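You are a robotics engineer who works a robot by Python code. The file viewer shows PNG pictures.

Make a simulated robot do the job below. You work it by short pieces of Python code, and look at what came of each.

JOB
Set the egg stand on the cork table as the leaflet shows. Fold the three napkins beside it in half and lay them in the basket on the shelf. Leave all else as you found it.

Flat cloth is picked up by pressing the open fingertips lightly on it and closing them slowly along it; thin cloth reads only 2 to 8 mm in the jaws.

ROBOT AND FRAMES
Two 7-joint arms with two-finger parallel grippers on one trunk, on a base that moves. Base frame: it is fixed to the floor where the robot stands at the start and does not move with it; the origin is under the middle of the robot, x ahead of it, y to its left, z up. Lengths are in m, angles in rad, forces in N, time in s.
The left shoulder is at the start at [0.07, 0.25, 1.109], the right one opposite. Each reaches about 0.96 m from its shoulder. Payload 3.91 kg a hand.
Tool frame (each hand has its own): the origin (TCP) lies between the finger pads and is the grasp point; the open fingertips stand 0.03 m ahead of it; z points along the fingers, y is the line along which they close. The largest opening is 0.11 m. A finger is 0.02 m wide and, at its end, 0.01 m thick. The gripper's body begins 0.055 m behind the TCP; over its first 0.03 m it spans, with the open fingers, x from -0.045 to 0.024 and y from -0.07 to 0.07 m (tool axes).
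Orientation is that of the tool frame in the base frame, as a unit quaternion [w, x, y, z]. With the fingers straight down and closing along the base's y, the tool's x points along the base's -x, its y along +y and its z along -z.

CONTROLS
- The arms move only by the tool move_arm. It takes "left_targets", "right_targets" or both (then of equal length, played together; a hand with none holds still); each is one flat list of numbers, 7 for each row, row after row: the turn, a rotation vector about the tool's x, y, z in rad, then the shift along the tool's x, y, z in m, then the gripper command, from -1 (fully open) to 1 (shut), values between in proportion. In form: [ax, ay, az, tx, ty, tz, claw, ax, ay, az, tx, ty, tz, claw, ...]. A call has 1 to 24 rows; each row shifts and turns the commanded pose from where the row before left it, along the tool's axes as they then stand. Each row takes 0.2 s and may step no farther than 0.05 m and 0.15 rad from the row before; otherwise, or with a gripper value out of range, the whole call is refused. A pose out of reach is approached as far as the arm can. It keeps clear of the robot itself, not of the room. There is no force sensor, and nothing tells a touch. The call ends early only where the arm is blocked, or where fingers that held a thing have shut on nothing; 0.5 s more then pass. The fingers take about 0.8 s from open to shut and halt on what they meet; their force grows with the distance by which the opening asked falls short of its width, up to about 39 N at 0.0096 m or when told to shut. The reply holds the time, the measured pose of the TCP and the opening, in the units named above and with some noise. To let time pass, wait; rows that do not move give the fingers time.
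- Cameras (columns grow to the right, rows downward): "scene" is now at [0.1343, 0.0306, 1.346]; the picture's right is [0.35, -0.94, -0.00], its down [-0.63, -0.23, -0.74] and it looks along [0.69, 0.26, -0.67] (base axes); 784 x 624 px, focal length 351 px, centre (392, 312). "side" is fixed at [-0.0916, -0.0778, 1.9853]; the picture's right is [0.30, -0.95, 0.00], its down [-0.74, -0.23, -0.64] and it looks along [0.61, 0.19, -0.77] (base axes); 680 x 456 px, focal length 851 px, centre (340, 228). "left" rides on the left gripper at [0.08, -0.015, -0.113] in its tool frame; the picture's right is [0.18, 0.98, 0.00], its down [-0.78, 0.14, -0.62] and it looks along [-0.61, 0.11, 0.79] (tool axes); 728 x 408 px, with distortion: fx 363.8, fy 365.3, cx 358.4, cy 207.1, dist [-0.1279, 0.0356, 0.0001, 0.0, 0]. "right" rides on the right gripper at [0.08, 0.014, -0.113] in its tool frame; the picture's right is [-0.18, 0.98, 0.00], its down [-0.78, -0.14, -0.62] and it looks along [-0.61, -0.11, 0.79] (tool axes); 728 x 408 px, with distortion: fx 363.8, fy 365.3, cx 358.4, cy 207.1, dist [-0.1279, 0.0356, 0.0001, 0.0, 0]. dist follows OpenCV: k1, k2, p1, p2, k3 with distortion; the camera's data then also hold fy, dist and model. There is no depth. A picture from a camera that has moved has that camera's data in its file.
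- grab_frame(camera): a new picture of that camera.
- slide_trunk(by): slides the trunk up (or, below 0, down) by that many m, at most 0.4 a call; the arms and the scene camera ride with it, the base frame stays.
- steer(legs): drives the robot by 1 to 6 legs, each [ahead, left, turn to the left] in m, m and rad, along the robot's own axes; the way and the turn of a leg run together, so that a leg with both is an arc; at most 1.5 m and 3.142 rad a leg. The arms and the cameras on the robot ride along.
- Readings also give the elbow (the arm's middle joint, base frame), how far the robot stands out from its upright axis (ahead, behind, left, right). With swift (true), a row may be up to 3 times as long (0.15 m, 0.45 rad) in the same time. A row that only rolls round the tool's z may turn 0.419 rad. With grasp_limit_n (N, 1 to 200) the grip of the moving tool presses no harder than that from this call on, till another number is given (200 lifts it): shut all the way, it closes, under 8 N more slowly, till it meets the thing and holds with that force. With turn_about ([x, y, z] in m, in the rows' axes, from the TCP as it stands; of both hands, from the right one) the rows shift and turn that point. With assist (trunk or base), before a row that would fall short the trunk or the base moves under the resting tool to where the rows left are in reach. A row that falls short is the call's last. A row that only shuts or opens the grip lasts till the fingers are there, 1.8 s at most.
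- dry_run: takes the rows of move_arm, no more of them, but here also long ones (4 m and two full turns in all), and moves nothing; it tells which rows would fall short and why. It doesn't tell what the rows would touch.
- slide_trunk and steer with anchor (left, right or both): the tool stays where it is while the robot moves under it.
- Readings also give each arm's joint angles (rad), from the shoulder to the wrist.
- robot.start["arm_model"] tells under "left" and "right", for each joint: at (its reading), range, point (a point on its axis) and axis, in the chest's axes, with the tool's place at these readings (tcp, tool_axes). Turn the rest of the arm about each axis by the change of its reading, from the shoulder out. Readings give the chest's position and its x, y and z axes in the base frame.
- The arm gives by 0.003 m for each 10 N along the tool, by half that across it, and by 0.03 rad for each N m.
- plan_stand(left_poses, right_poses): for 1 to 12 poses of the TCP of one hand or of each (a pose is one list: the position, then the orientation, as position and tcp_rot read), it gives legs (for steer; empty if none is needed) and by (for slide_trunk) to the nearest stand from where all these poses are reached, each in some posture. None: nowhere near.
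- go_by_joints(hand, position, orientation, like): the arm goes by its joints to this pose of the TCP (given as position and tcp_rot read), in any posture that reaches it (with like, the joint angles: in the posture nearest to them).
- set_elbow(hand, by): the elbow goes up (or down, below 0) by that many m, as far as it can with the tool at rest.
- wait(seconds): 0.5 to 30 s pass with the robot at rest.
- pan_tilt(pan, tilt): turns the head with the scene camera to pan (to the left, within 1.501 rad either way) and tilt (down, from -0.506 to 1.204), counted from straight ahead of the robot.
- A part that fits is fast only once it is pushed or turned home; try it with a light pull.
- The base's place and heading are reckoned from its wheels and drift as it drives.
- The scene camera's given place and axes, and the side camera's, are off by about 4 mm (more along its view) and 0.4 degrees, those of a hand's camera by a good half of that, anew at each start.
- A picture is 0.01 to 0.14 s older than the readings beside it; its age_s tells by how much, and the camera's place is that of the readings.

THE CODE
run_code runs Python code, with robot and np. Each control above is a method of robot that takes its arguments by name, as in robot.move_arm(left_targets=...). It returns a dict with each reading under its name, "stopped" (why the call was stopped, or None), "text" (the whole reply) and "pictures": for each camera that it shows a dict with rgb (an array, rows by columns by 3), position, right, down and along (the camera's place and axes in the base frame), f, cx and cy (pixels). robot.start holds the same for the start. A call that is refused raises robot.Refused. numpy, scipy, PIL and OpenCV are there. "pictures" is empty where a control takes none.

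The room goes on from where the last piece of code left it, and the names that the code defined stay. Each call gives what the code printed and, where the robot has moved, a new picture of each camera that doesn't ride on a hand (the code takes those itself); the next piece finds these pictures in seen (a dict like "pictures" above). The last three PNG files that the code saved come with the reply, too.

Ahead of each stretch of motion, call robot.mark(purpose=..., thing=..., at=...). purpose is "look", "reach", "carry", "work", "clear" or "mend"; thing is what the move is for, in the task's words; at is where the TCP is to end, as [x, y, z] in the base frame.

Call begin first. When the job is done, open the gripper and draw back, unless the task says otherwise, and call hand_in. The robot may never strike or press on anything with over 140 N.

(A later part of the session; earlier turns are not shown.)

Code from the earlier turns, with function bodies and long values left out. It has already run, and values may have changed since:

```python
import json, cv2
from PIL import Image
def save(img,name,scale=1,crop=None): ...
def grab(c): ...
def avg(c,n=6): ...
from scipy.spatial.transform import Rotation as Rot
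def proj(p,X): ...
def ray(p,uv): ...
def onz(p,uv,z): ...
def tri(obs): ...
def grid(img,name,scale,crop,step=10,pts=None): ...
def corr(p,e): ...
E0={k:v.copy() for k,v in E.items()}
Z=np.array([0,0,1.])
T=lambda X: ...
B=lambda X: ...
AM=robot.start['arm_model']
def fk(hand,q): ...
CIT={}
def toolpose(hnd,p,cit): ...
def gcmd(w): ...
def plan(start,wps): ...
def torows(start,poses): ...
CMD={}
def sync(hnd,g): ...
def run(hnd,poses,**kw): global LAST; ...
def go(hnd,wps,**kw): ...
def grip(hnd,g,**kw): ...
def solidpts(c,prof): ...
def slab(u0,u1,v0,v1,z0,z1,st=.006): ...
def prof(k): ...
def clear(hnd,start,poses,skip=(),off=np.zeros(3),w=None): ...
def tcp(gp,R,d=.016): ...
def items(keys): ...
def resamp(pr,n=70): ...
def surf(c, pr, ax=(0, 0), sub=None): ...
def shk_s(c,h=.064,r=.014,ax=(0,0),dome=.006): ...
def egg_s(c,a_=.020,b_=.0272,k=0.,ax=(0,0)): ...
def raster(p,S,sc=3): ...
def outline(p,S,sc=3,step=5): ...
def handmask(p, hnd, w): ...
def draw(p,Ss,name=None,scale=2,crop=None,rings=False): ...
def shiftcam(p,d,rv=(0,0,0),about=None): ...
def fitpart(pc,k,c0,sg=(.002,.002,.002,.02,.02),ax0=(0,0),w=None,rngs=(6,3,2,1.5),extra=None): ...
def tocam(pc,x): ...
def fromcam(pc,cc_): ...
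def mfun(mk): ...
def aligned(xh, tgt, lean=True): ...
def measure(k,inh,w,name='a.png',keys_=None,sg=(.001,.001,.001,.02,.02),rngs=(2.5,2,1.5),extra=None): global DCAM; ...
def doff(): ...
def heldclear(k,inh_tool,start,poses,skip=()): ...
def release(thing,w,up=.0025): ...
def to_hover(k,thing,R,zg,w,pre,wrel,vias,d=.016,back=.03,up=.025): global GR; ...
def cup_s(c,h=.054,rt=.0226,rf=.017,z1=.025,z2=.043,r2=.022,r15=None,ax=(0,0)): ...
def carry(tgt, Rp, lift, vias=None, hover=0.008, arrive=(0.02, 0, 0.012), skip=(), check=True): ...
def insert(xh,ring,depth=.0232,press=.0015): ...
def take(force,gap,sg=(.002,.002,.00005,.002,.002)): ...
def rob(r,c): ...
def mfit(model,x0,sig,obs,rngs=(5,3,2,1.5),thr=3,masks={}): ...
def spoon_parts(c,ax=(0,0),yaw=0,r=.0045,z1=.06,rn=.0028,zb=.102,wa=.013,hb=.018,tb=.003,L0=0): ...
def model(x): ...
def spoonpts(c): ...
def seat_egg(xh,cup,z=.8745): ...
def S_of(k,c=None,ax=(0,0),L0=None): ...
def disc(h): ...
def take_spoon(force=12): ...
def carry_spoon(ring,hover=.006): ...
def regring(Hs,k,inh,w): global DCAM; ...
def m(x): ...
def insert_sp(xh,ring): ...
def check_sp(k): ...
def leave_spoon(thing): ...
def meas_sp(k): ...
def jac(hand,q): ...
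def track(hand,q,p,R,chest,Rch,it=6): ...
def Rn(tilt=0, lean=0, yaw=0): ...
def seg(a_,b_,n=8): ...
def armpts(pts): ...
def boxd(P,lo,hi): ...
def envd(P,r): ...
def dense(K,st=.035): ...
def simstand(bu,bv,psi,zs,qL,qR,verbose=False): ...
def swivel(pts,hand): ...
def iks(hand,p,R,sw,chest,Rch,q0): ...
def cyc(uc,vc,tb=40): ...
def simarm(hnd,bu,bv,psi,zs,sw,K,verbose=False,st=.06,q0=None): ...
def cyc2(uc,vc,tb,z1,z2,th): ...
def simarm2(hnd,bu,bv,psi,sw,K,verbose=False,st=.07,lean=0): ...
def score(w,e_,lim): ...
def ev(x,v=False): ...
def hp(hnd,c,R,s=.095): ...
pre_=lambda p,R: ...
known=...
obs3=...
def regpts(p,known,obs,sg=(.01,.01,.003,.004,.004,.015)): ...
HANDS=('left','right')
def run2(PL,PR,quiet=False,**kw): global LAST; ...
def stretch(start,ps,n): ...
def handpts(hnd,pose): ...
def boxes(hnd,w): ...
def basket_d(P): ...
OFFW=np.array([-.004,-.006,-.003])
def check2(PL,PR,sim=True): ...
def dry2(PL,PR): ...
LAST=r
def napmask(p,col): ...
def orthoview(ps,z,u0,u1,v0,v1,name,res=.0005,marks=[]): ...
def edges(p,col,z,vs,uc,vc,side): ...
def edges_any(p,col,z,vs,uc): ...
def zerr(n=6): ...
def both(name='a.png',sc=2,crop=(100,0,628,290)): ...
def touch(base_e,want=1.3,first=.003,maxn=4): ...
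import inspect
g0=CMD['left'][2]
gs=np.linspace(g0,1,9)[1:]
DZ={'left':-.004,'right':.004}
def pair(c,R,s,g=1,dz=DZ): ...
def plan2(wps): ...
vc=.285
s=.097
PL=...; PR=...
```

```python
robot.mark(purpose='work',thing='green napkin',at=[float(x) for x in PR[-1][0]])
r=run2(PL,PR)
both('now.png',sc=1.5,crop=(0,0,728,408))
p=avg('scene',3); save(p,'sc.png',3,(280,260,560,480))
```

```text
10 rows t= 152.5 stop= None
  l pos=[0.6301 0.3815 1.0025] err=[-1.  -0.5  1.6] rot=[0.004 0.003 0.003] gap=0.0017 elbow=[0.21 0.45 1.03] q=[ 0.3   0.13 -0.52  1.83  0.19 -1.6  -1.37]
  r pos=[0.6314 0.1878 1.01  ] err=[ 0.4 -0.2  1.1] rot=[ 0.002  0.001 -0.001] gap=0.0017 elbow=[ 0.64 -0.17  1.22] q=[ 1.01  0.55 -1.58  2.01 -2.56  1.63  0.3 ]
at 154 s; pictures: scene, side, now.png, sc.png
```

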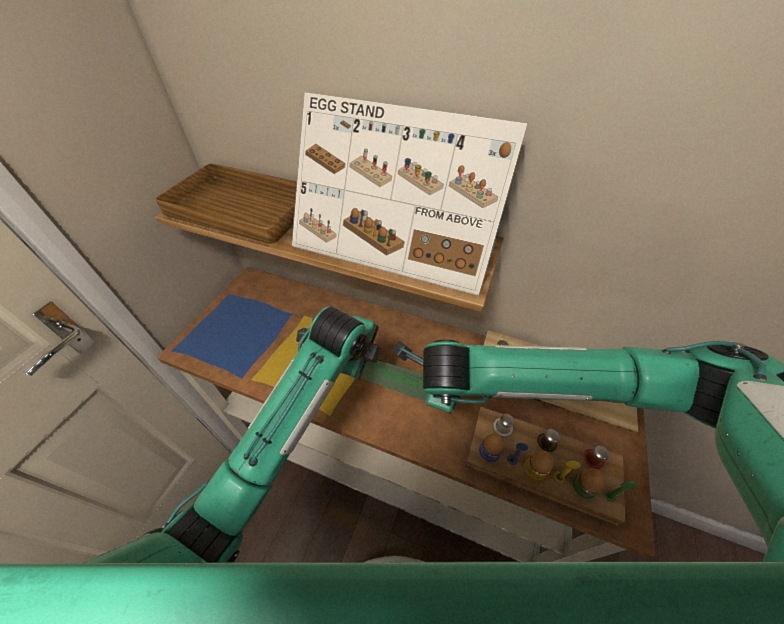

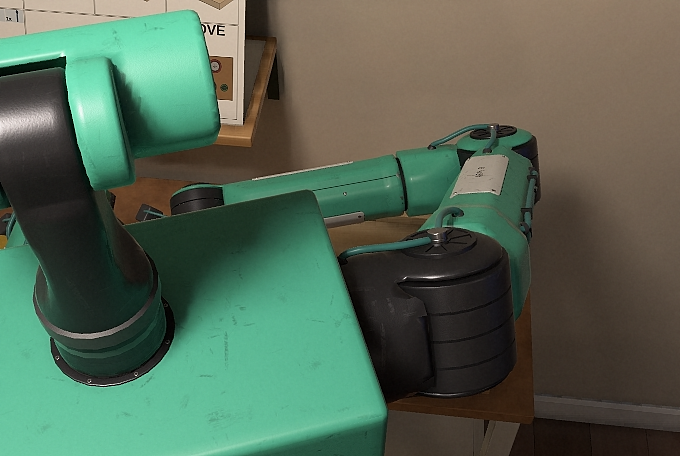

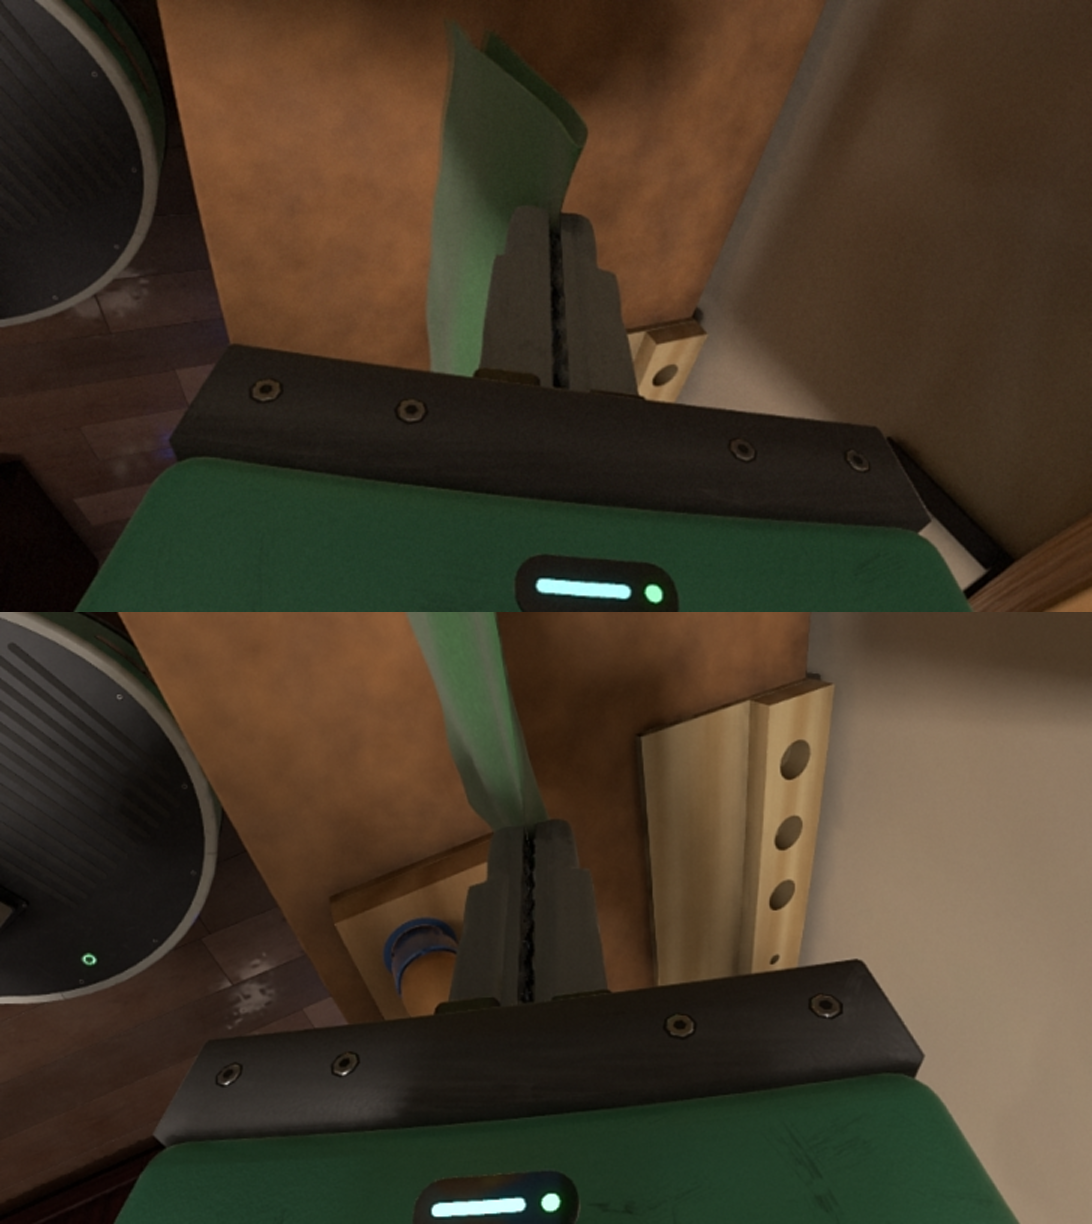

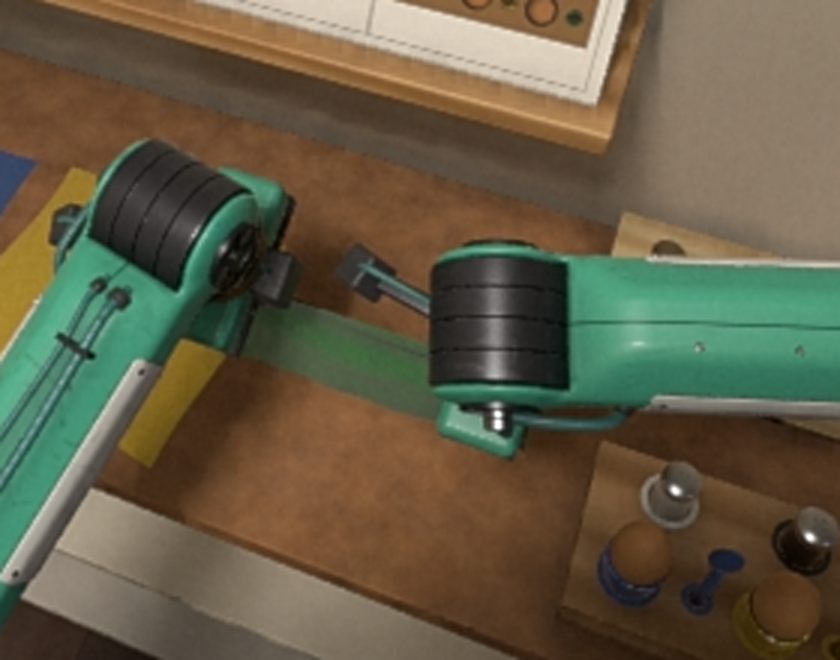

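```python
def simseq(q,start,wps,ch,Rch,verbose=True,s=.097,DZ=DZ):
    """wps: (c,tilt[,dzchest]) in true-ish table axes"""
    q={h_:np.array(q[h_]) for h_ in HANDS}; cur=dict(start); tot={}; ch=np.array(ch); limall={h_:9 for h_ in HANDS}; eall=0
    for w in wps:
        pr=pair(w[0],Rn(w[1]),s,dz=DZ); P={h_:plan(cur[h_],[dict(pr[h_],v=.025)]) for h_ in HANDS}; n=max(len(P[h_]) for h_ in HANDS)
        dzc=w[2] if len(w)>2 else 0
        if dzc: n=max(n,4)
        P={h_:stretch(cur[h_],P[h_],n) for h_ in HANDS}; res={}; lim={h_:np.full(7,9.) for h_ in HANDS}; err=0; sw={}; el={}
        for i in range(n):
            chi=ch+Z*dzc*(i+1)/n
            for h_ in HANDS:
                ps=P[h_][i]; HP=T(handpts(h_,ps))+OFFW; d=envd(HP,0); d['basket']=basket_d(HP).min(); d.pop('table')
                for k,v in d.items(): res[h_[0]+'H-'+k]=min(res.get(h_[0]+'H-'+k,9),v)
                q[h_],e_,pts=track(h_,q[h_],ps[0],ps[1],chi,Rch); err=max(err,e_); rg=np.array(AM[h_]['range']); lim[h_]=np.minimum(lim[h_],np.minimum(q[h_]-rg[:,0],rg[:,1]-q[h_])); A_,r_=armpts(pts)
                for k,v in envd(A_[:-1]+OFFW,r_[:-1]).items(): res[h_[0]+'A-'+k]=min(res.get(h_[0]+'A-'+k,9),v)
                sw[h_[0]]=round(swivel(pts,h_)); el[h_[0]]=np.round(T(pts[3]),2).tolist()
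        ch=ch+Z*dzc; cur={h_:P[h_][-1] for h_ in HANDS}
        for k,v in res.items(): tot[k]=min(tot.get(k,9),v)
        for h_ in HANDS: limall[h_]=min(limall[h_],lim[h_].min())
        eall=max(eall,err)
        if verbose: print(w,{k:round(float(v)*1000) for k,v in res.items() if v<.05},'err',round(err,4),{h_[0]:(int(l.argmin())+1,round(float(l.min()),2)) for h_,l in lim.items()},sw,el)
    return q,cur,ch,tot,limall,eall
q0={h_:LAST[h_+'_joint angles'] for h_ in HANDS}; ch0=np.array(LAST['chest position']); Rch=np.array(LAST['chest axes']).T
sh=B(np.array([0,.345,0]))
st={h_:(CMD[h_][0]+sh,CMD[h_][1],CMD[h_][2]) for h_ in HANDS}
for dzc in (0,.09):
    print('trunk',dzc)
    wps=[((.645,.63,.975+dzc),25,dzc),((.68,.72,1.18),45),((.715,.806,1.33),45),((.90,.806,1.33),45),((.925,.806,1.275),45),((.81,.806,1.16),35),((.76,.806,1.23),35),((.67,.79,1.21),35),((.655,.75,.96+dzc),25),((.655,.75,.96),25,-dzc),((.66,.567,.885),0),((.69,.567,.797),0)]
    simseq(q0,st,wps,ch0+sh,Rch)
```

```text
trunk 0
((0.645, 0.63, 0.975), 25, 0) {} err 0.0001 {'l': (6, 0.43), 'r': (5, 0.31)} {'l': 17, 'r': 77} {'l': [0.21, 0.79, 1.03], 'r': [0.64, 0.18, 1.22]}
((0.68, 0.72, 1.18), 45) {} err 0.0002 {'l': (6, 0.38), 'r': (6, 0.04)} {'l': 19, 'r': 80} {'l': [0.26, 0.85, 1.07], 'r': [0.68, 0.29, 1.32]}
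((0.715, 0.806, 1.33), 45) {'lH-Lwall': 30, 'lH-frame': 5, 'lA-handle': 48} err 0.0002 {'l': (6, 0.18), 'r': (6, 0.03)} {'l': 17, 'r': 83} {'l': [0.35, 0.91, 1.17], 'r': [0.67, 0.36, 1.42]}
((0.9, 0.806, 1.33), 45) {'lH-Lwall': 30, 'lH-frame': 5} err 0.0 {'l': (6, 0.2), 'r': (6, 0.06)} {'l': 17, 'r': 83} {'l': [0.44, 0.87, 1.27], 'r': [0.68, 0.35, 1.43]}
((0.925, 0.806, 1.275), 45) {'lH-Lwall': 30, 'lH-back': 44, 'rH-back': 44} err 0.0001 {'l': (2, 0.46), 'r': (6, 0.41)} {'l': 17, 'r': 83} {'l': [0.44, 0.86, 1.26], 'r': [0.68, 0.35, 1.4]}
((0.81, 0.806, 1.16), 35) {'lH-Lwall': 30, 'lH-shelf': 9, 'lH-basket': 9, 'rH-shelf': 17, 'rH-basket': 11} err 0.0002 {'l': (2, 0.46), 'r': (6, 0.38)} {'l': 20, 'r': 80} {'l': [0.36, 0.88, 1.15], 'r': [0.67, 0.34, 1.33]}
((0.76, 0.806, 1.23), 35) {'lH-Lwall': 30, 'lH-frame': 10, 'lH-shelf': 18, 'lH-basket': 7, 'rH-shelf': 26, 'rH-basket': 12} err 0.0002 {'l': (6, 0.27), 'r': (6, 0.21)} {'l': 20, 'r': 79} {'l': [0.36, 0.89, 1.16], 'r': [0.68, 0.34, 1.36]}
((0.67, 0.79, 1.21), 35) {'lH-Lwall': 32, 'lH-frame': 7, 'lH-basket': 36, 'lA-handle': 33, 'rH-basket': 43} err 0.0002 {'l': (6, 0.17), 'r': (6, 0.07)} {'l': 21, 'r': 78} {'l': [0.29, 0.9, 1.11], 'r': [0.67, 0.35, 1.34]}
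((0.655, 0.75, 0.96), 25) {'lH-Lwall': 48, 'lH-frame': 23, 'lA-handle': 33} err 0.0002 {'l': (6, 0.18), 'r': (6, 0.08)} {'l': 23, 'r': 76} {'l': [0.21, 0.85, 1.05], 'r': [0.64, 0.29, 1.22]}
((0.655, 0.75, 0.96), 25, 0) {} err 0.0002 {'l': (6, 0.52), 'r': (5, 0.37)} {'l': 23, 'r': 76} {'l': [0.21, 0.85, 1.05], 'r': [0.64, 0.29, 1.22]}
((0.66, 0.567, 0.885), 0) {'lH-shelf': 40, 'lH-basket': 50, 'rH-shelf': 40, 'rA-shelf': 34} err 0.0 {'l': (6, 0.27), 'r': (5, 0.39)} {'l': 13, 'r': 83} {'l': [0.3, 0.74, 1.06], 'r': [0.62, 0.12, 1.22]}
((0.69, 0.567, 0.797), 0) {'lH-shelf': 29, 'lH-basket': 43, 'rH-shelf': 27, 'rH-leaf': 49, 'rA-shelf': 29} err 0.0002 {'l': (2, 0.26), 'r': (5, 0.72)} {'l': 13, 'r': 85} {'l': [0.33, 0.72, 1.08], 'r': [0.61, 0.15, 1.19]}
trunk 0.09
((0.645, 0.63, 1.065), 25, 0.09) {} err 0.0002 {'l': (6, 0.41), 'r': (5, 0.3)} {'l': 17, 'r': 77} {'l': [0.21, 0.79, 1.12], 'r': [0.64, 0.18, 1.31]}
((0.68, 0.72, 1.18), 45) {} err 0.0002 {'l': (6, 0.44), 'r': (6, 0.13)} {'l': 21, 'r': 78} {'l': [0.21, 0.85, 1.14], 'r': [0.66, 0.28, 1.35]}
((0.715, 0.806, 1.33), 45) {'lH-Lwall': 30, 'lH-frame': 5} err 0.0002 {'l': (6, 0.37), 'r': (6, 0.07)} {'l': 21, 'r': 77} {'l': [0.3, 0.91, 1.22], 'r': [0.67, 0.36, 1.43]}
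((0.9, 0.806, 1.33), 45) {'lH-Lwall': 30, 'lH-frame': 5} err 0.0 {'l': (6, 0.38), 'r': (6, 0.09)} {'l': 19, 'r': 79} {'l': [0.42, 0.87, 1.31], 'r': [0.68, 0.35, 1.45]}
((0.925, 0.806, 1.275), 45) {'lH-Lwall': 30, 'lH-back': 44, 'rH-back': 44} err 0.0002 {'l': (2, 0.47), 'r': (5, 0.31)} {'l': 19, 'r': 79} {'l': [0.42, 0.85, 1.31], 'r': [0.67, 0.35, 1.43]}
((0.81, 0.806, 1.16), 35) {'lH-Lwall': 30, 'lH-shelf': 9, 'lH-basket': 9, 'rH-shelf': 17, 'rH-basket': 11} err 0.0002 {'l': (2, 0.48), 'r': (5, 0.31)} {'l': 22, 'r': 75} {'l': [0.33, 0.87, 1.22], 'r': [0.66, 0.34, 1.36]}
((0.76, 0.806, 1.23), 35) {'lH-Lwall': 30, 'lH-frame': 10, 'lH-shelf': 18, 'lH-basket': 7, 'rH-shelf': 26, 'rH-basket': 12} err 0.0002 {'l': (6, 0.45), 'r': (6, 0.28)} {'l': 23, 'r': 74} {'l': [0.32, 0.89, 1.22], 'r': [0.66, 0.34, 1.39]}
((0.67, 0.79, 1.21), 35) {'lH-Lwall': 32, 'lH-frame': 7, 'lH-basket': 36, 'rH-basket': 43} err 0.0002 {'l': (6, 0.38), 'r': (6, 0.14)} {'l': 24, 'r': 73} {'l': [0.24, 0.89, 1.17], 'r': [0.65, 0.34, 1.36]}
((0.655, 0.75, 1.05), 25) {'lH-Lwall': 49, 'lH-frame': 24} err 0.0002 {'l': (6, 0.39), 'r': (6, 0.15)} {'l': 25, 'r': 71} {'l': [0.21, 0.86, 1.14], 'r': [0.63, 0.29, 1.29]}
((0.655, 0.75, 0.96), 25, -0.09) {} err 0.0001 {'l': (6, 0.52), 'r': (5, 0.3)} {'l': 25, 'r': 71} {'l': [0.21, 0.86, 1.05], 'r': [0.63, 0.29, 1.2]}
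((0.66, 0.567, 0.885), 0) {'lH-shelf': 40, 'lH-basket': 50, 'rH-shelf': 40, 'rA-shelf': 36} err 0.0 {'l': (6, 0.27), 'r': (5, 0.33)} {'l': 15, 'r': 79} {'l': [0.3, 0.75, 1.06], 'r': [0.61, 0.11, 1.2]}
((0.69, 0.567, 0.797), 0) {'lH-shelf': 29, 'lH-basket': 43, 'rH-shelf': 27, 'rH-leaf': 49, 'rA-shelf': 31} err 0.0002 {'l': (2, 0.28), 'r': (6, 0.67)} {'l': 15, 'r': 80} {'l': [0.33, 0.73, 1.08], 'r': [0.6, 0.14, 1.17]}
at 154 s; pictures: none, as the robot has not moved
```

```python
for dzc in (0,.05,.09):
  for th in (45,55):
    wps=[((.645,.63,.975+dzc),25,dzc),((.68,.70,1.18),th),((.725,.765,1.325),th),((.82,.80,1.33),th),((.915,.806,1.31),th),((.90,.806,1.26),45),((.805,.806,1.16),35),((.77,.79,1.23),40),((.68,.75,1.22),45),((.655,.68,.96),25),((.66,.567,.885),0),((.69,.567,.797),0),((.66,.567,.86),7),((.645,.6,.975),25),((.68,.70,1.18),th),((.725,.765,1.325),th),((.82,.80,1.33),th),((.915,.806,1.31),th),((.90,.806,1.26),45),((.805,.806,1.16),35),((.77,.79,1.23),40),((.68,.75,1.22),45),((.655,.77,.96),25),((.66,.79,.885),0),((.69,.79,.797),0)]
    q,cur,ch,tot,lim,e=simseq(q0,st,wps,ch0+sh,Rch,verbose=False)
    print(dzc,th,{k:round(v*1000) for k,v in tot.items() if v<.05},lim,round(e,4))
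```

```text
0 45 {'lH-Lwall': 30, 'lH-frame': 22, 'lH-shelf': 9, 'lH-basket': 4, 'lA-handle': 48, 'rH-shelf': 17, 'rH-leaf': 49, 'rH-basket': 7, 'rA-shelf': 26, 'rA-leaf': 48} {'left': np.float64(0.17101843978387832), 'right': np.float64(0.03042487560444118)} 0.0002
0 55 {'lH-Lwall': 30, 'lH-frame': 22, 'lH-shelf': 9, 'lH-basket': 4, 'lA-handle': 34, 'rH-shelf': 17, 'rH-leaf': 49, 'rH-basket': 7, 'rA-shelf': 22, 'rA-leaf': 43} {'left': np.float64(0.270436008184715), 'right': np.float64(0.041319449905118155)} 0.0002
0.05 45 {'lH-Lwall': 30, 'lH-frame': 22, 'lH-shelf': 9, 'lH-basket': 4, 'rH-shelf': 17, 'rH-leaf': 49, 'rH-basket': 7, 'rA-shelf': 30} {'left': np.float64(0.22228593958046494), 'right': np.float64(0.03118254969998535)} 0.0002
0.05 55 {'lH-Lwall': 30, 'lH-frame': 22, 'lH-shelf': 9, 'lH-basket': 4, 'rH-shelf': 17, 'rH-leaf': 49, 'rH-basket': 7, 'rA-shelf': 28, 'rA-leaf': 50} {'left': np.float64(0.23331045988357568), 'right': np.float64(0.03163113349174029)} 0.0003
0.09 45 {'lH-Lwall': 30, 'lH-frame': 22, 'lH-shelf': 9, 'lH-basket': 4, 'rH-shelf': 17, 'rH-leaf': 49, 'rH-basket': 7, 'rA-shelf': 29} {'left': np.float64(0.09487384768063067), 'right': np.float64(0.04923752530613479)} 0.0102
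0.09 55 {'lH-Lwall': 30, 'lH-frame': 22, 'lH-shelf': 9, 'lH-basket': 4, 'rH-shelf': 17, 'rH-leaf': 49, 'rH-basket': 7, 'rA-shelf': 28} {'left': np.float64(0.03034098160771115), 'right': np.float64(0.03218288318887641)} 0.0167
at 154 s; pictures: none, as the robot has not moved
```

```python
print(boxes('left',0.0)); print(boxes('right',0.0))
for c,t in (((.805,.806,1.16),35),((.805,.806,1.16),30),((.805,.806,1.16),25),((.80,.806,1.16),20),((.815,.806,1.16),35)):
    pr=pair(c,Rn(t),.097,dz={'left':0,'right':0})
    for h_ in HANDS:
        ps=(pr[h_]['p'],pr[h_]['R'],1); P=handpts(h_,ps); d=basket_d(T(P)); i=d.argmin(); print(c,t,h_,round(d[i]*1000),T(P[i]),(P[i]-ps[0])@ps[1])
```

```text
[[[-0.01    0.      0.006 ]
  [ 0.01    0.01    0.0335]]

 [[-0.01   -0.01    0.006 ]
  [ 0.01   -0.      0.0335]]

 [[-0.01    0.     -0.06  ]
  [ 0.01    0.015   0.006 ]]

 [[-0.01   -0.015  -0.06  ]
  [ 0.01   -0.      0.006 ]]

 [[-0.045  -0.064  -0.12  ]
  [ 0.026   0.064  -0.052 ]]

 [[-0.046  -0.046  -0.24  ]
  [ 0.046   0.046  -0.12  ]]

 [[ 0.05   -0.04   -0.15  ]
  [ 0.118   0.01   -0.1   ]]]
[[[-0.01    0.      0.006 ]
  [ 0.01    0.01    0.0335]]

 [[-0.01   -0.01    0.006 ]
  [ 0.01   -0.      0.0335]]

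 [[-0.01    0.     -0.06  ]
  [ 0.01    0.015   0.006 ]]

 [[-0.01   -0.015  -0.06  ]
  [ 0.01   -0.      0.006 ]]

 [[-0.045  -0.064  -0.12  ]
  [ 0.026   0.064  -0.052 ]]

 [[-0.046  -0.046  -0.24  ]
  [ 0.046   0.046  -0.12  ]]

 [[ 0.05   -0.01   -0.15  ]
  [ 0.118   0.04   -0.1   ]]]
(0.805, 0.806, 1.16) 35 left 9 [0.7678 0.893  1.187 ] [-0.01   -0.015  -0.0105]
(0.805, 0.806, 1.16) 35 right 9 [0.7678 0.699  1.187 ] [-0.01   -0.015  -0.0105]
(0.805, 0.806, 1.16) 30 left 13 [0.7703 0.893  1.1902] [-0.01   -0.015  -0.0105]
(0.805, 0.806, 1.16) 30 right 13 [0.7703 0.699  1.1902] [-0.01   -0.015  -0.0105]
(0.805, 0.806, 1.16) 25 left 17 [0.773  0.893  1.1931] [-0.01   -0.015  -0.0105]
(0.805, 0.806, 1.16) 25 right 17 [0.773  0.719  1.1931] [ 0.01   -0.015  -0.0105]
(0.8, 0.806, 1.16) 20 left 17 [0.7767 0.893  1.1802] [-0.01  -0.015  0.006]
(0.8, 0.806, 1.16) 20 right 17 [0.7767 0.719  1.1802] [ 0.01  -0.015  0.006]
(0.815, 0.806, 1.16) 35 left 18 [0.7778 0.893  1.187 ] [-0.01   -0.015  -0.0105]
(0.815, 0.806, 1.16) 35 right 18 [0.7778 0.699  1.187 ] [-0.01   -0.015  -0.0105]
at 154 s; pictures: none, as the robot has not moved
```

```python
def nullmove(hand,q,sw_t,ch,Rch):
    q=np.array(q); p0,R0,pts=fk(hand,q)
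    for _ in range(300):
        pp,RR,pts,J=jac(hand,q); sw=swivel(pts@Rch.T+ch,hand)
        if abs(sw-sw_t)<.7: break
        n=np.linalg.svd(J)[2][-1]; s2=swivel(fk(hand,q+n*1e-3)[2]@Rch.T+ch,hand)
        q=q+n*.01*np.sign((s2-sw)*(sw_t-sw)); q,_,_=track(hand,q,Rch@p0+ch,Rch@R0,ch,Rch)
    return q
def cyc(v0,th=50):
    return [((.68,(v0+.77)/2,1.16),th-5),((.73,.77,1.32),th),((.82,.80,1.325),th),((.915,.806,1.305),45),((.90,.806,1.26),45),((.808,.806,1.16),30),((.775,.79,1.225),40),((.69,.755,1.20),45),((.655,.72,.98),25)]
def nap(vc,uc=.69): return [((uc-.03,vc,.885),0),((uc,vc,.797),0),((uc-.025,vc,.86),7),((.65,vc,.975),25)]
for dv in (.345,.38):
 for du in (0,-.03):
  for dzc in (0,.05):
   for swr in (77,95):
    sh_=B(np.array([du,dv,0])); st_={h_:(CMD[h_][0]+sh_,CMD[h_][1],CMD[h_][2]) for h_ in HANDS}
    qq=dict(q0); qq['right']=nullmove('right',q0['right'],swr,ch0,Rch)
    wps=[((.645+du,.285+dv,.975+dzc),25,dzc)]+cyc(.63)+nap(.567)+cyc(.567)+nap(.79)+cyc(.79)
    q,cur,ch,tot,lim,e=simseq(qq,st_,wps,ch0+sh_,Rch,verbose=False)
    print(dv,du,dzc,swr,{k:round(v*1000) for k,v in tot.items() if v<.045 and 'A' in k},{k:round(float(v),2) for k,v in lim.items()},round(e,4))
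```

```text
0.345 0 0 77 {'lA-handle': 38, 'rA-shelf': 29} {'left': 0.26, 'right': 0.03} 0.0002
0.345 0 0 95 {'lA-handle': 38, 'rA-shelf': 14, 'rA-leaf': 35} {'left': 0.26, 'right': 0.15} 0.0002
0.345 0 0.05 77 {'rA-shelf': 30} {'left': 0.23, 'right': 0.03} 0.0003
0.345 0 0.05 95 {'rA-shelf': 17, 'rA-leaf': 37} {'left': 0.23, 'right': 0.18} 0.0003
0.345 -0.03 0 77 {'rA-shelf': 34} {'left': 0.21, 'right': 0.04} 0.0003
0.345 -0.03 0 95 {'rA-shelf': 25} {'left': 0.21, 'right': 0.22} 0.0003
0.345 -0.03 0.05 77 {'lA-Lwall': 11, 'lA-frame': -14, 'lA-handle': 39, 'rA-shelf': 33} {'left': 0.05, 'right': 0.08} 0.6629
0.345 -0.03 0.05 95 {'lA-Lwall': 11, 'lA-frame': -14, 'lA-handle': 39, 'rA-shelf': 25} {'left': 0.05, 'right': 0.24} 0.6629
0.38 0 0 77 {'lA-handle': 23, 'rA-shelf': 28} {'left': 0.22, 'right': 0.03} 0.0002
0.38 0 0 95 {'lA-handle': 23, 'rA-shelf': 14, 'rA-leaf': 35} {'left': 0.22, 'right': 0.14} 0.0002
0.38 0 0.05 77 {'rA-shelf': 29} {'left': 0.18, 'right': 0.03} 0.0003
0.38 0 0.05 95 {'rA-shelf': 16, 'rA-leaf': 36} {'left': 0.18, 'right': 0.16} 0.0003
0.38 -0.03 0 77 {'lA-handle': 32, 'rA-shelf': 34} {'left': 0.16, 'right': 0.03} 0.0003
0.38 -0.03 0 95 {'lA-handle': 32, 'rA-shelf': 24} {'left': 0.16, 'right': 0.21} 0.0003
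0.38 -0.03 0.05 77 {'rA-shelf': 33} {'left': 0.1, 'right': 0.07} 0.003
0.38 -0.03 0.05 95 {'rA-shelf': 24} {'left': 0.1, 'right': 0.23} 0.003
at 154 s; pictures: none, as the robot has not moved
```

```python
REF1=avg('scene',4); save(REF1,'ref1.png',3,(140,80,400,420))
d=B(np.array([-.006,.345,0])); hd=LAST['robot x, y, heading'][2]
leg=[float(d[0]*np.cos(hd)+d[1]*np.sin(hd)),float(-d[0]*np.sin(hd)+d[1]*np.cos(hd)),0.0]; print(leg)
robot.mark(purpose='carry',thing='green napkin',at=[float(x) for x in CMD['right'][0]+d])
PRE=dict(CMD); PRE_LAST=LAST
r=robot.steer(legs=[leg]); LAST=r; print(r['text'])
print(T(r['chest position']),{h_:T(r[h_+'_position']) for h_ in HANDS})
both('now.png',sc=1.5,crop=(0,0,728,408))
```

```text
[0.12432904833872446, 0.3218746460024261, 0.0]
time_s: 156.3
left_position: [0.4791, 0.8291, 1.0023]
left_tcp_rot: [0.136, 0.621, 0.754, 0.166]
left_finger_gap: 0.0017
left_joint angles: [0.304, 0.129, -0.525, 1.833, 0.192, -1.593, -1.372]
left_elbow: [0.0559, 0.815, 1.0329]
right_position: [0.5174, 0.639, 1.01]
right_tcp_rot: [0.137, 0.622, 0.753, 0.166]
right_finger_gap: 0.0017
right_joint angles: [1.007, 0.552, -1.581, 2.009, -2.553, 1.63, 0.297]
right_elbow: [0.5931, 0.2882, 1.2211]
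trunk travel left (down, up): [-0.843, 0.097]
robot x, y, heading: [0.0431, 0.4626, 0.575]
stands out: [0.6, 0.29, 0.36, 0.51]
chest position: [0.0477, 0.4616, 1.4077]
chest axes: [[0.8377, 0.5461, -0.0037], [-0.5461, 0.8377, -0.0002], [0.003, 0.0022, 1.0]]
head pan, tilt: [0.0, 0.85]
[0.1336 0.4444 1.4077] {'left': array([0.6263, 0.7243, 1.0023]), 'right': array([0.6282, 0.5304, 1.01  ])}
at 156 s; pictures: scene, side, ref1.png, now.png
```

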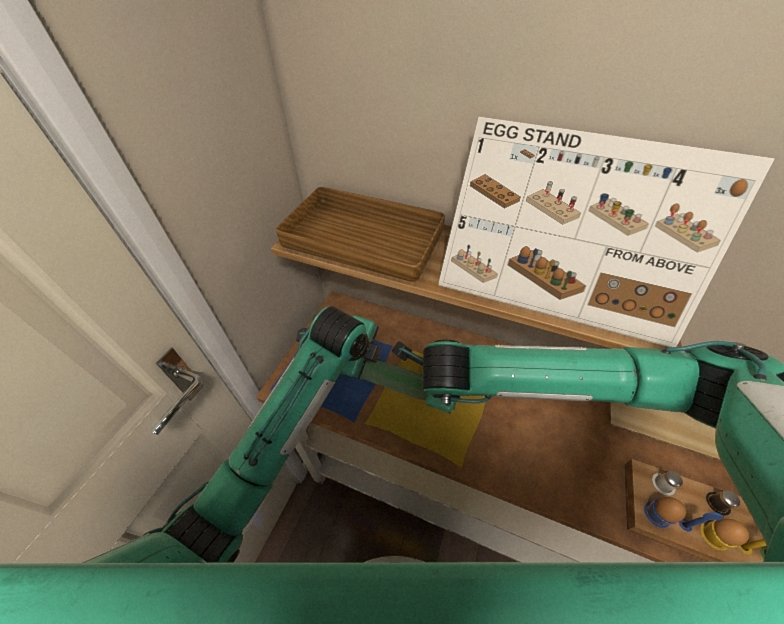

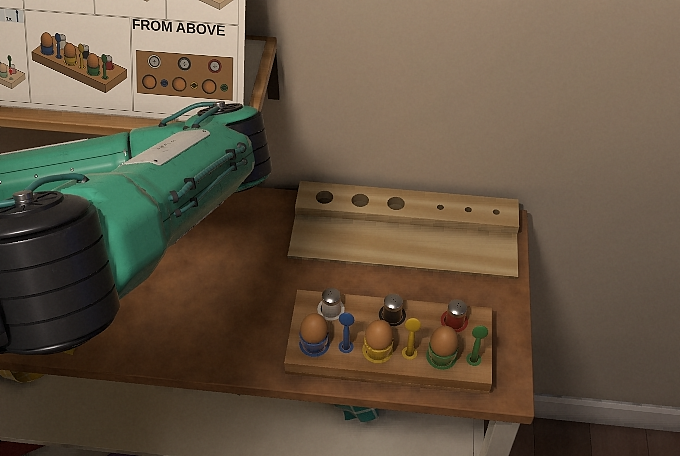

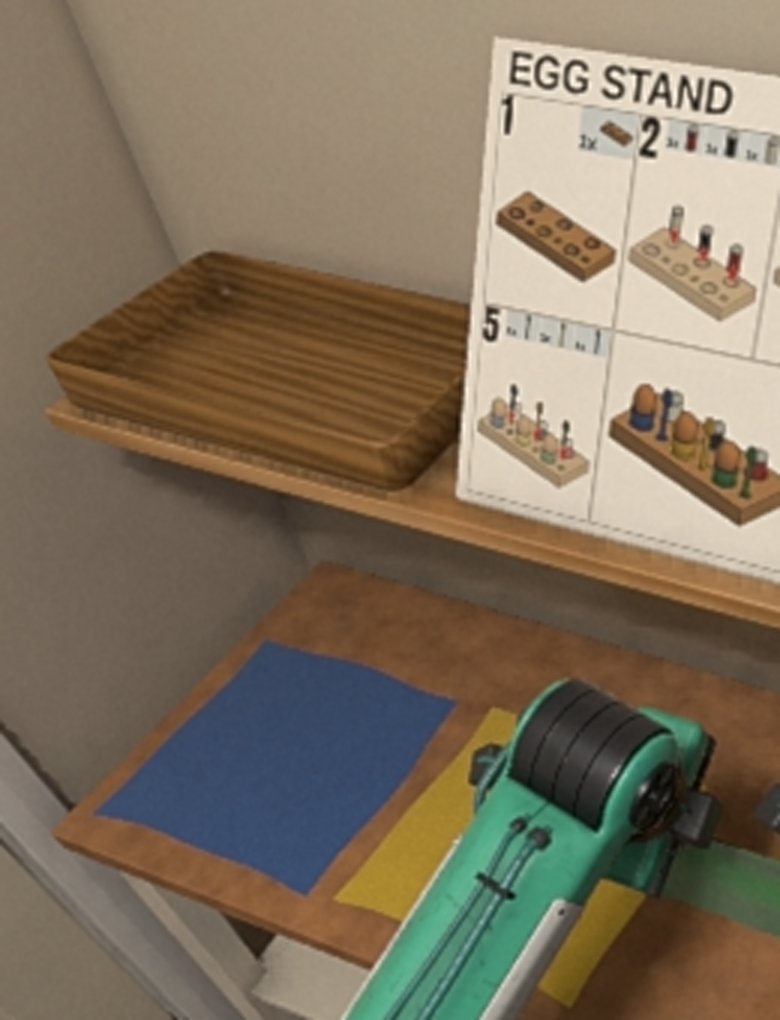

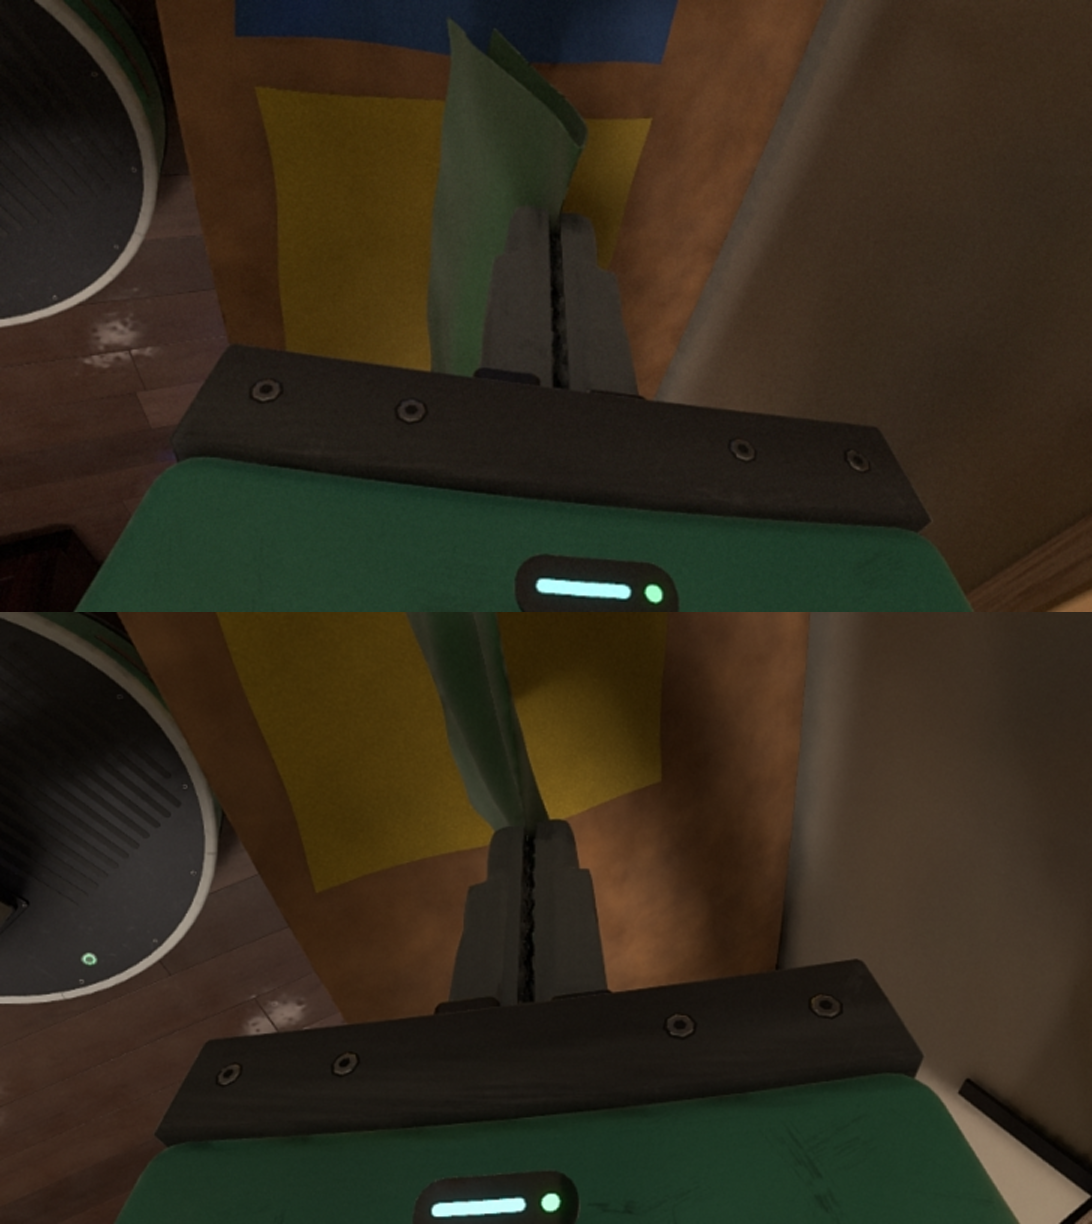

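```python
olderr={h_:np.array(PRE_LAST[h_+'_position'])-PRE[h_][0] for h_ in HANDS}
for h_ in HANDS:
    Ps=[toolpose(h_,grab(h_),CIT) for _ in range(8)]
    pm=np.mean([x[0] for x in Ps],0); Rm=Rot.from_matrix([x[1] for x in Ps]).mean().as_matrix()
    Rz=Rot.from_rotvec([0,0,.0015]).as_matrix()
    CMD[h_]=(pm-Z*{'left':.00165,'right':.0008}[h_],Rz@PRE[h_][1],1.0)
    print(h_,T(CMD[h_][0]),T(Rot.from_matrix(Rm@CMD[h_][1].T).as_rotvec()))
REF2=avg('scene',4); save(REF2,'ref2.png',4,(260,170,480,310))
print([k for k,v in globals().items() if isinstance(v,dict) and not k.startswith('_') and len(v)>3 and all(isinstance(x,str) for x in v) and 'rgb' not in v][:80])
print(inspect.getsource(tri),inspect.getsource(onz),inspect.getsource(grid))
st0=robot.start['pictures']['side']['rgb']; save(np.vstack([st0,grab('side')['rgb']]),'sides.png')
```

```text
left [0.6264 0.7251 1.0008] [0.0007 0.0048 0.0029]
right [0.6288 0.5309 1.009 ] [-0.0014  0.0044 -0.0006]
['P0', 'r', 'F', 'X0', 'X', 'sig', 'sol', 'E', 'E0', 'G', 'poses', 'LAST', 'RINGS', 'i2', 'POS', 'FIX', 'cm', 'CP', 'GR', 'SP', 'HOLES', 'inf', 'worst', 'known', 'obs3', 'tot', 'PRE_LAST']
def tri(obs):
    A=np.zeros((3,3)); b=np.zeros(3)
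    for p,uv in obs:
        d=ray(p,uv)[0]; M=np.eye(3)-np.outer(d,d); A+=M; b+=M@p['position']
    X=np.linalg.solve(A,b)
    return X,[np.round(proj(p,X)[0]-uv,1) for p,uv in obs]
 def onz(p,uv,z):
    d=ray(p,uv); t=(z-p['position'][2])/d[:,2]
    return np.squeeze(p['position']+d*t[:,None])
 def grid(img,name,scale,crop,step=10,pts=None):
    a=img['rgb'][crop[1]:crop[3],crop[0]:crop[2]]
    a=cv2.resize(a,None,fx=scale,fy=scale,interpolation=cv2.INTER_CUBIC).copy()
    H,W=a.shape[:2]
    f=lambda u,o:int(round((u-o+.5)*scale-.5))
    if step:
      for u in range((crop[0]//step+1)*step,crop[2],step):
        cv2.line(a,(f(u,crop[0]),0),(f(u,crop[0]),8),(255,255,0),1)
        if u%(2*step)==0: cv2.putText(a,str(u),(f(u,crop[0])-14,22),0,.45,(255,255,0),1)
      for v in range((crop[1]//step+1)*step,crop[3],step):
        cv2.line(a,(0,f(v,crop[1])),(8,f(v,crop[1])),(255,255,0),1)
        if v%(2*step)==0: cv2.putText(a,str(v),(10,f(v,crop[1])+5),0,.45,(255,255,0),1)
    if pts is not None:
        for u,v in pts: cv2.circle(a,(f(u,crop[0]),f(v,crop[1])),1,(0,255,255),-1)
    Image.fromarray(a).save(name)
at 156 s; pictures: ref2.png, sides.png
```

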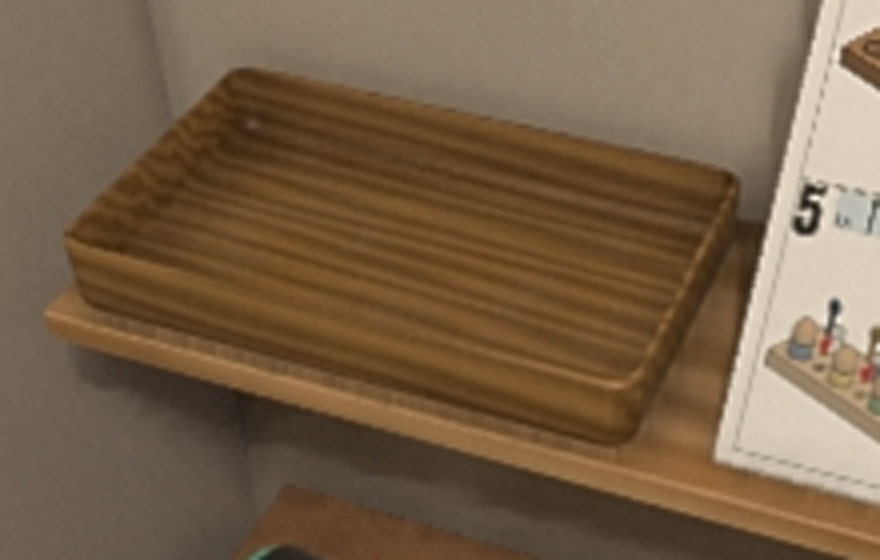

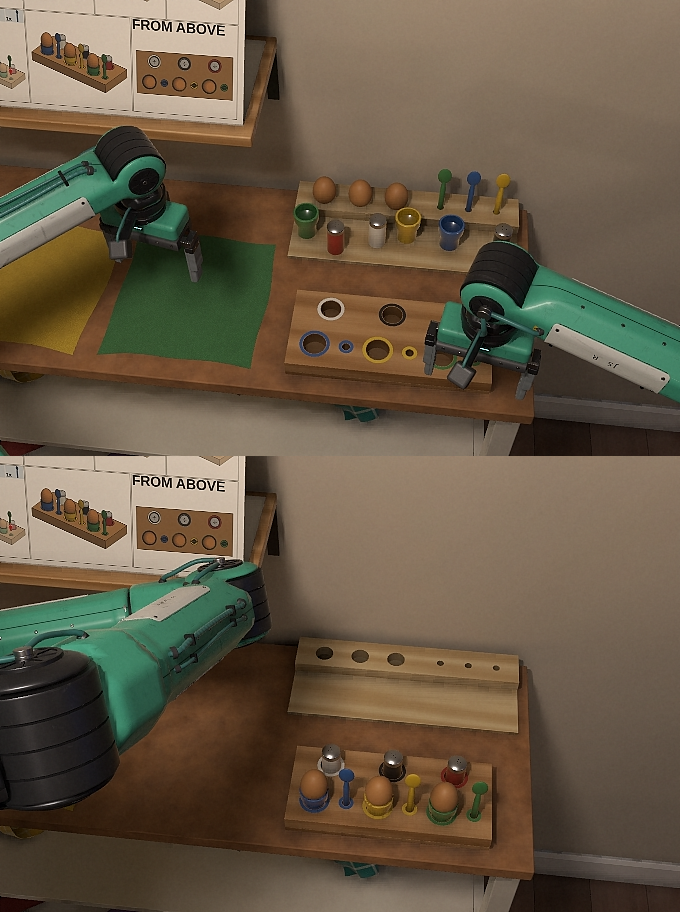

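```python
print(known); print(obs3)
def overlay(p,name,scale=1,crop=None,off=(0,0,0)):
    a=p['rgb'] if crop is None else p['rgb'][crop[1]:crop[3],crop[0]:crop[2]]
    o=np.array(crop[:2]) if crop else np.zeros(2)
    a=cv2.resize(a,None,fx=scale,fy=scale,interpolation=cv2.INTER_CUBIC).copy()
    def loop(P,col):
        P=np.array(P,float); Q=np.vstack([np.linspace(P[i],P[(i+1)%len(P)],25) for i in range(len(P))])+off
        Qb=B(Q); dep=(Qb-p['position'])@p['along']; lat=np.linalg.norm(Qb-p['position'],axis=1)
        uv=(proj(p,Qb)-o+.5)*scale-.5
        for x,d_,l_ in zip(uv,dep,lat):
            if d_>.55*l_: cv2.circle(a,(int(round(x[0])),int(round(x[1]))),1,col,-1)
    loop([(.752,.643,1.182),(.953,.643,1.182),(.953,.97,1.182),(.752,.97,1.182)],(0,255,255))
    loop([(.742,.16,1.138),(.97,.16,1.138),(.97,.985,1.138),(.742,.985,1.138)],(255,255,0))
    loop([(.76,.172,1.14),(.905,.172,1.405),(.905,.595,1.405),(.76,.595,1.14)],(255,0,0))
    loop([(.535,-.295,.795),(.96,-.295,.795),(.96,1,.795),(.535,1,.795)],(255,0,255))
    if name: Image.fromarray(a).save(name)
    return a
p2=corr(REF2,E0['scene']); overlay(p2,'ov.png',2,(200,100,784,500),off=-OFFW)
grid(REF2,'g.png',2,(200,100,784,500))
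```

```text
{'shelfFRtop': [0.7434, 0.1603, 1.1363], 'leafFR': [0.7601, 0.1723, 1.1435], 'gFL': [0.564, 0.406, 0.796], 'gFR': [0.5662, 0.1551, 0.796], 'gBL': [0.8131, 0.4038, 0.797], 'tabFR': [0.5363, -0.2949, 0.795], 'cFL': [0.564, 0.0983, 0.829], 'cFR': [0.5635, -0.2242, 0.829], 'sBring': [0.6034, 0.0055, 0.829], 'sYring': [0.6034, -0.0954, 0.829], 'sGring': [0.6034, -0.1963, 0.829]}
{'shelfFRtop': (483.75, 303.25), 'leafFR': (479.75, 294.25), 'gFL': (346.25, 418.75), 'gFR': (441.75, 454.25), 'gBL': (383.75, 343.75), 'tabFR': (655.1428571428571, 555.5714285714286), 'cFL': (467.57142857142856, 460.85714285714283), 'cFR': (625.5714285714286, 521.4285714285714), 'sBring': (512.2857142857143, 459.14285714285717), 'sYring': (559.5714285714286, 476.8571428571429), 'sGring': (610.1428571428571, 495.57142857142856)}
at 156 s; pictures: ov.png, g.png
```

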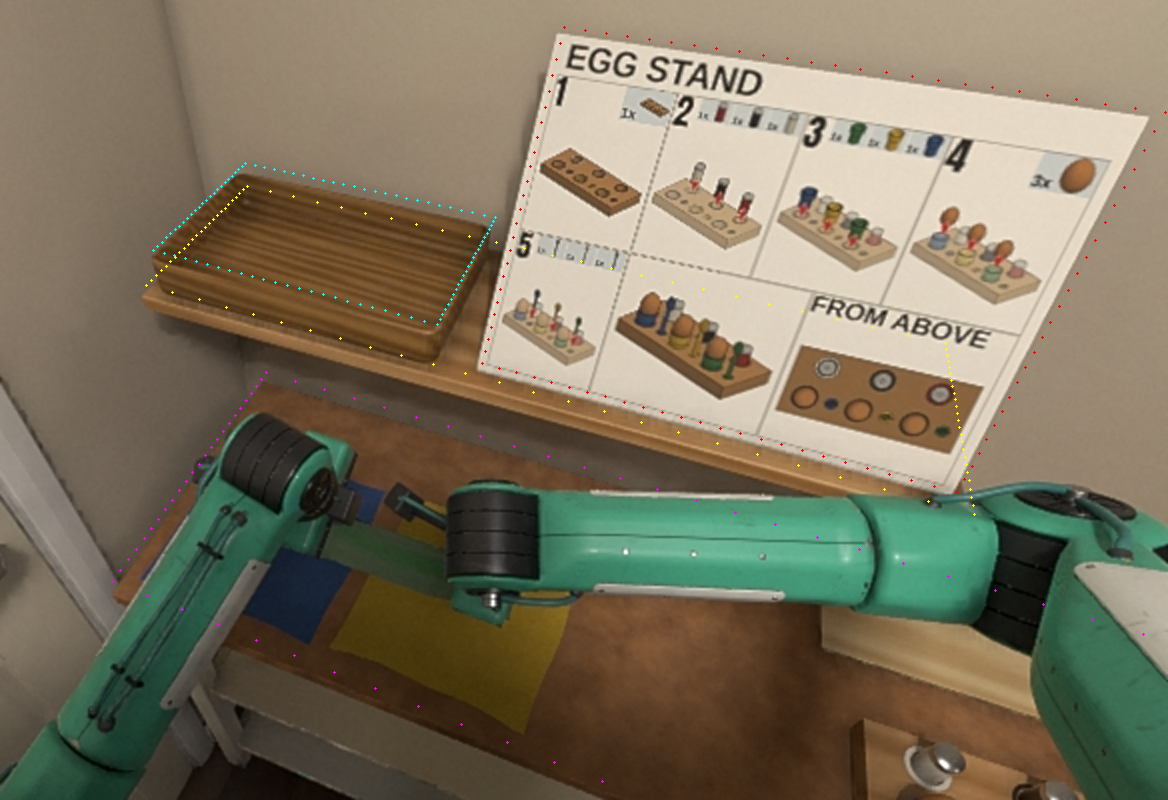

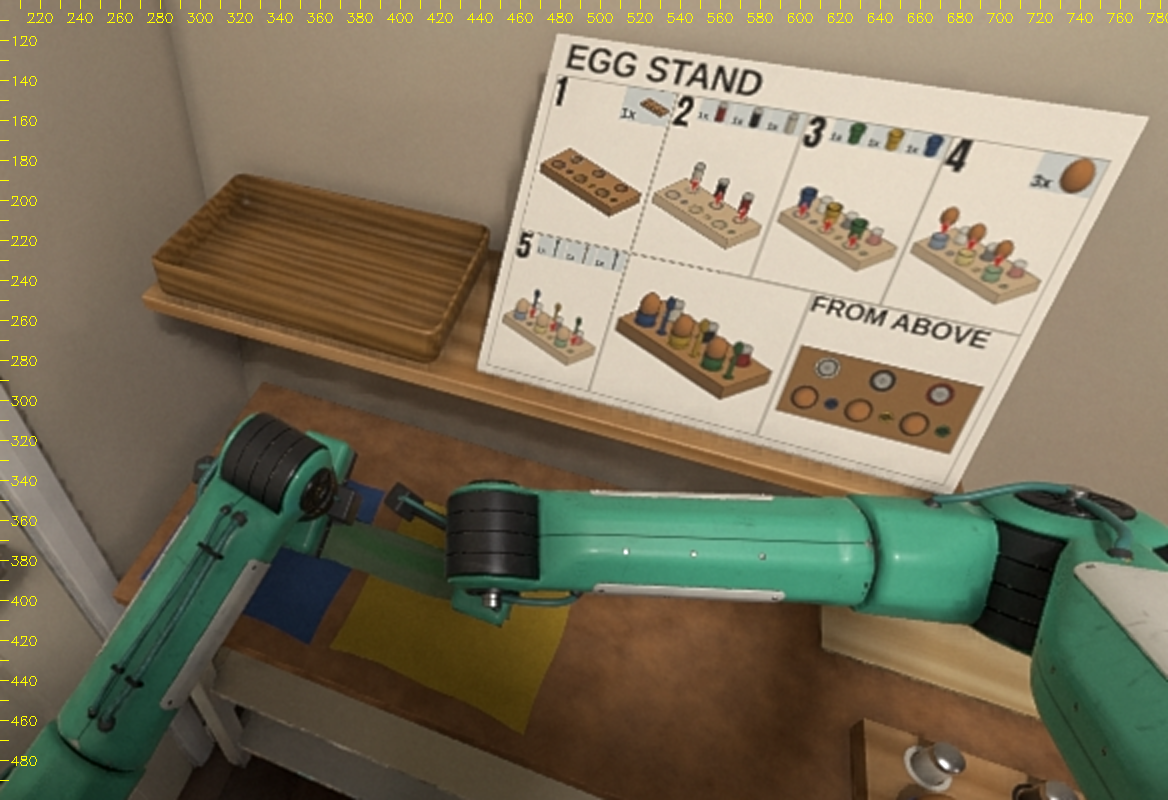

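```python
p1,d1=regpts(corr(REF1,E0['scene']),{k:np.array(v) for k,v in known.items()},{k:np.array(v) for k,v in obs3.items()})
overlay(p1,'ov1.png',2,(130,70,700,570))
sift=cv2.SIFT_create(contrastThreshold=.01)
def feats(p,mask=None,sc=3):
    g=cv2.resize(cv2.cvtColor(p['rgb'],cv2.COLOR_RGB2GRAY),None,fx=sc,fy=sc,interpolation=cv2.INTER_CUBIC)
    k,d=sift.detectAndCompute(g,None); return (np.array([x.pt for x in k])+.5)/sc-.5-.25/sc,d
k1,de1=feats(REF1); k2,de2=feats(REF2)
m=cv2.BFMatcher().knnMatch(de1,de2,k=2); m=[a for a,b in m if a.distance<.8*b.distance]
A1=np.array([k1[a.queryIdx] for a in m]); A2=np.array([k2[a.trainIdx] for a in m])
mv=np.linalg.norm(A1-A2,axis=1)>30; A1,A2=A1[mv],A2[mv]; print(len(A1))
# leaflet plane points
nL=np.array([-.265,0,.145]); nL/=np.linalg.norm(nL); oL=np.array([.76,.172,1.142])
def onleaf(p,uv):
    d=T(ray(p,uv)); o=T(p['position']); t=((oL-o)@nL)/(d@nL); return o+d*t[:,None]
XL=onleaf(p1,A1); ok=(XL[:,1]>.18)&(XL[:,1]<.59)&(XL[:,2]>1.145)&(XL[:,2]<1.40)
pr=proj(p2,B(XL)); ok&=np.linalg.norm(pr-A2,axis=1)<12; print(ok.sum(),np.median((A2-pr)[ok],0))
grid(REF2,'g.png',6,(600,440,784,570)); grid(REF2,'g2.png',6,(240,380,480,480))
```

```text
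reg [-0.0036 -0.001   0.0012 -0.0008 -0.0022 -0.0054] res [-0.2  1.1  0.2  0.  -1.  -0.7 -0.1  0.6  0.4 -0.3  1.1 -0.5 -0.2 -0.7 -0.3  0.2  0.1 -0.1  0.  -0.1 -0.1  0.2]
919
486 [-5.3154 -0.0686]
at 156 s; pictures: ov1.png, g.png, g2.png
```

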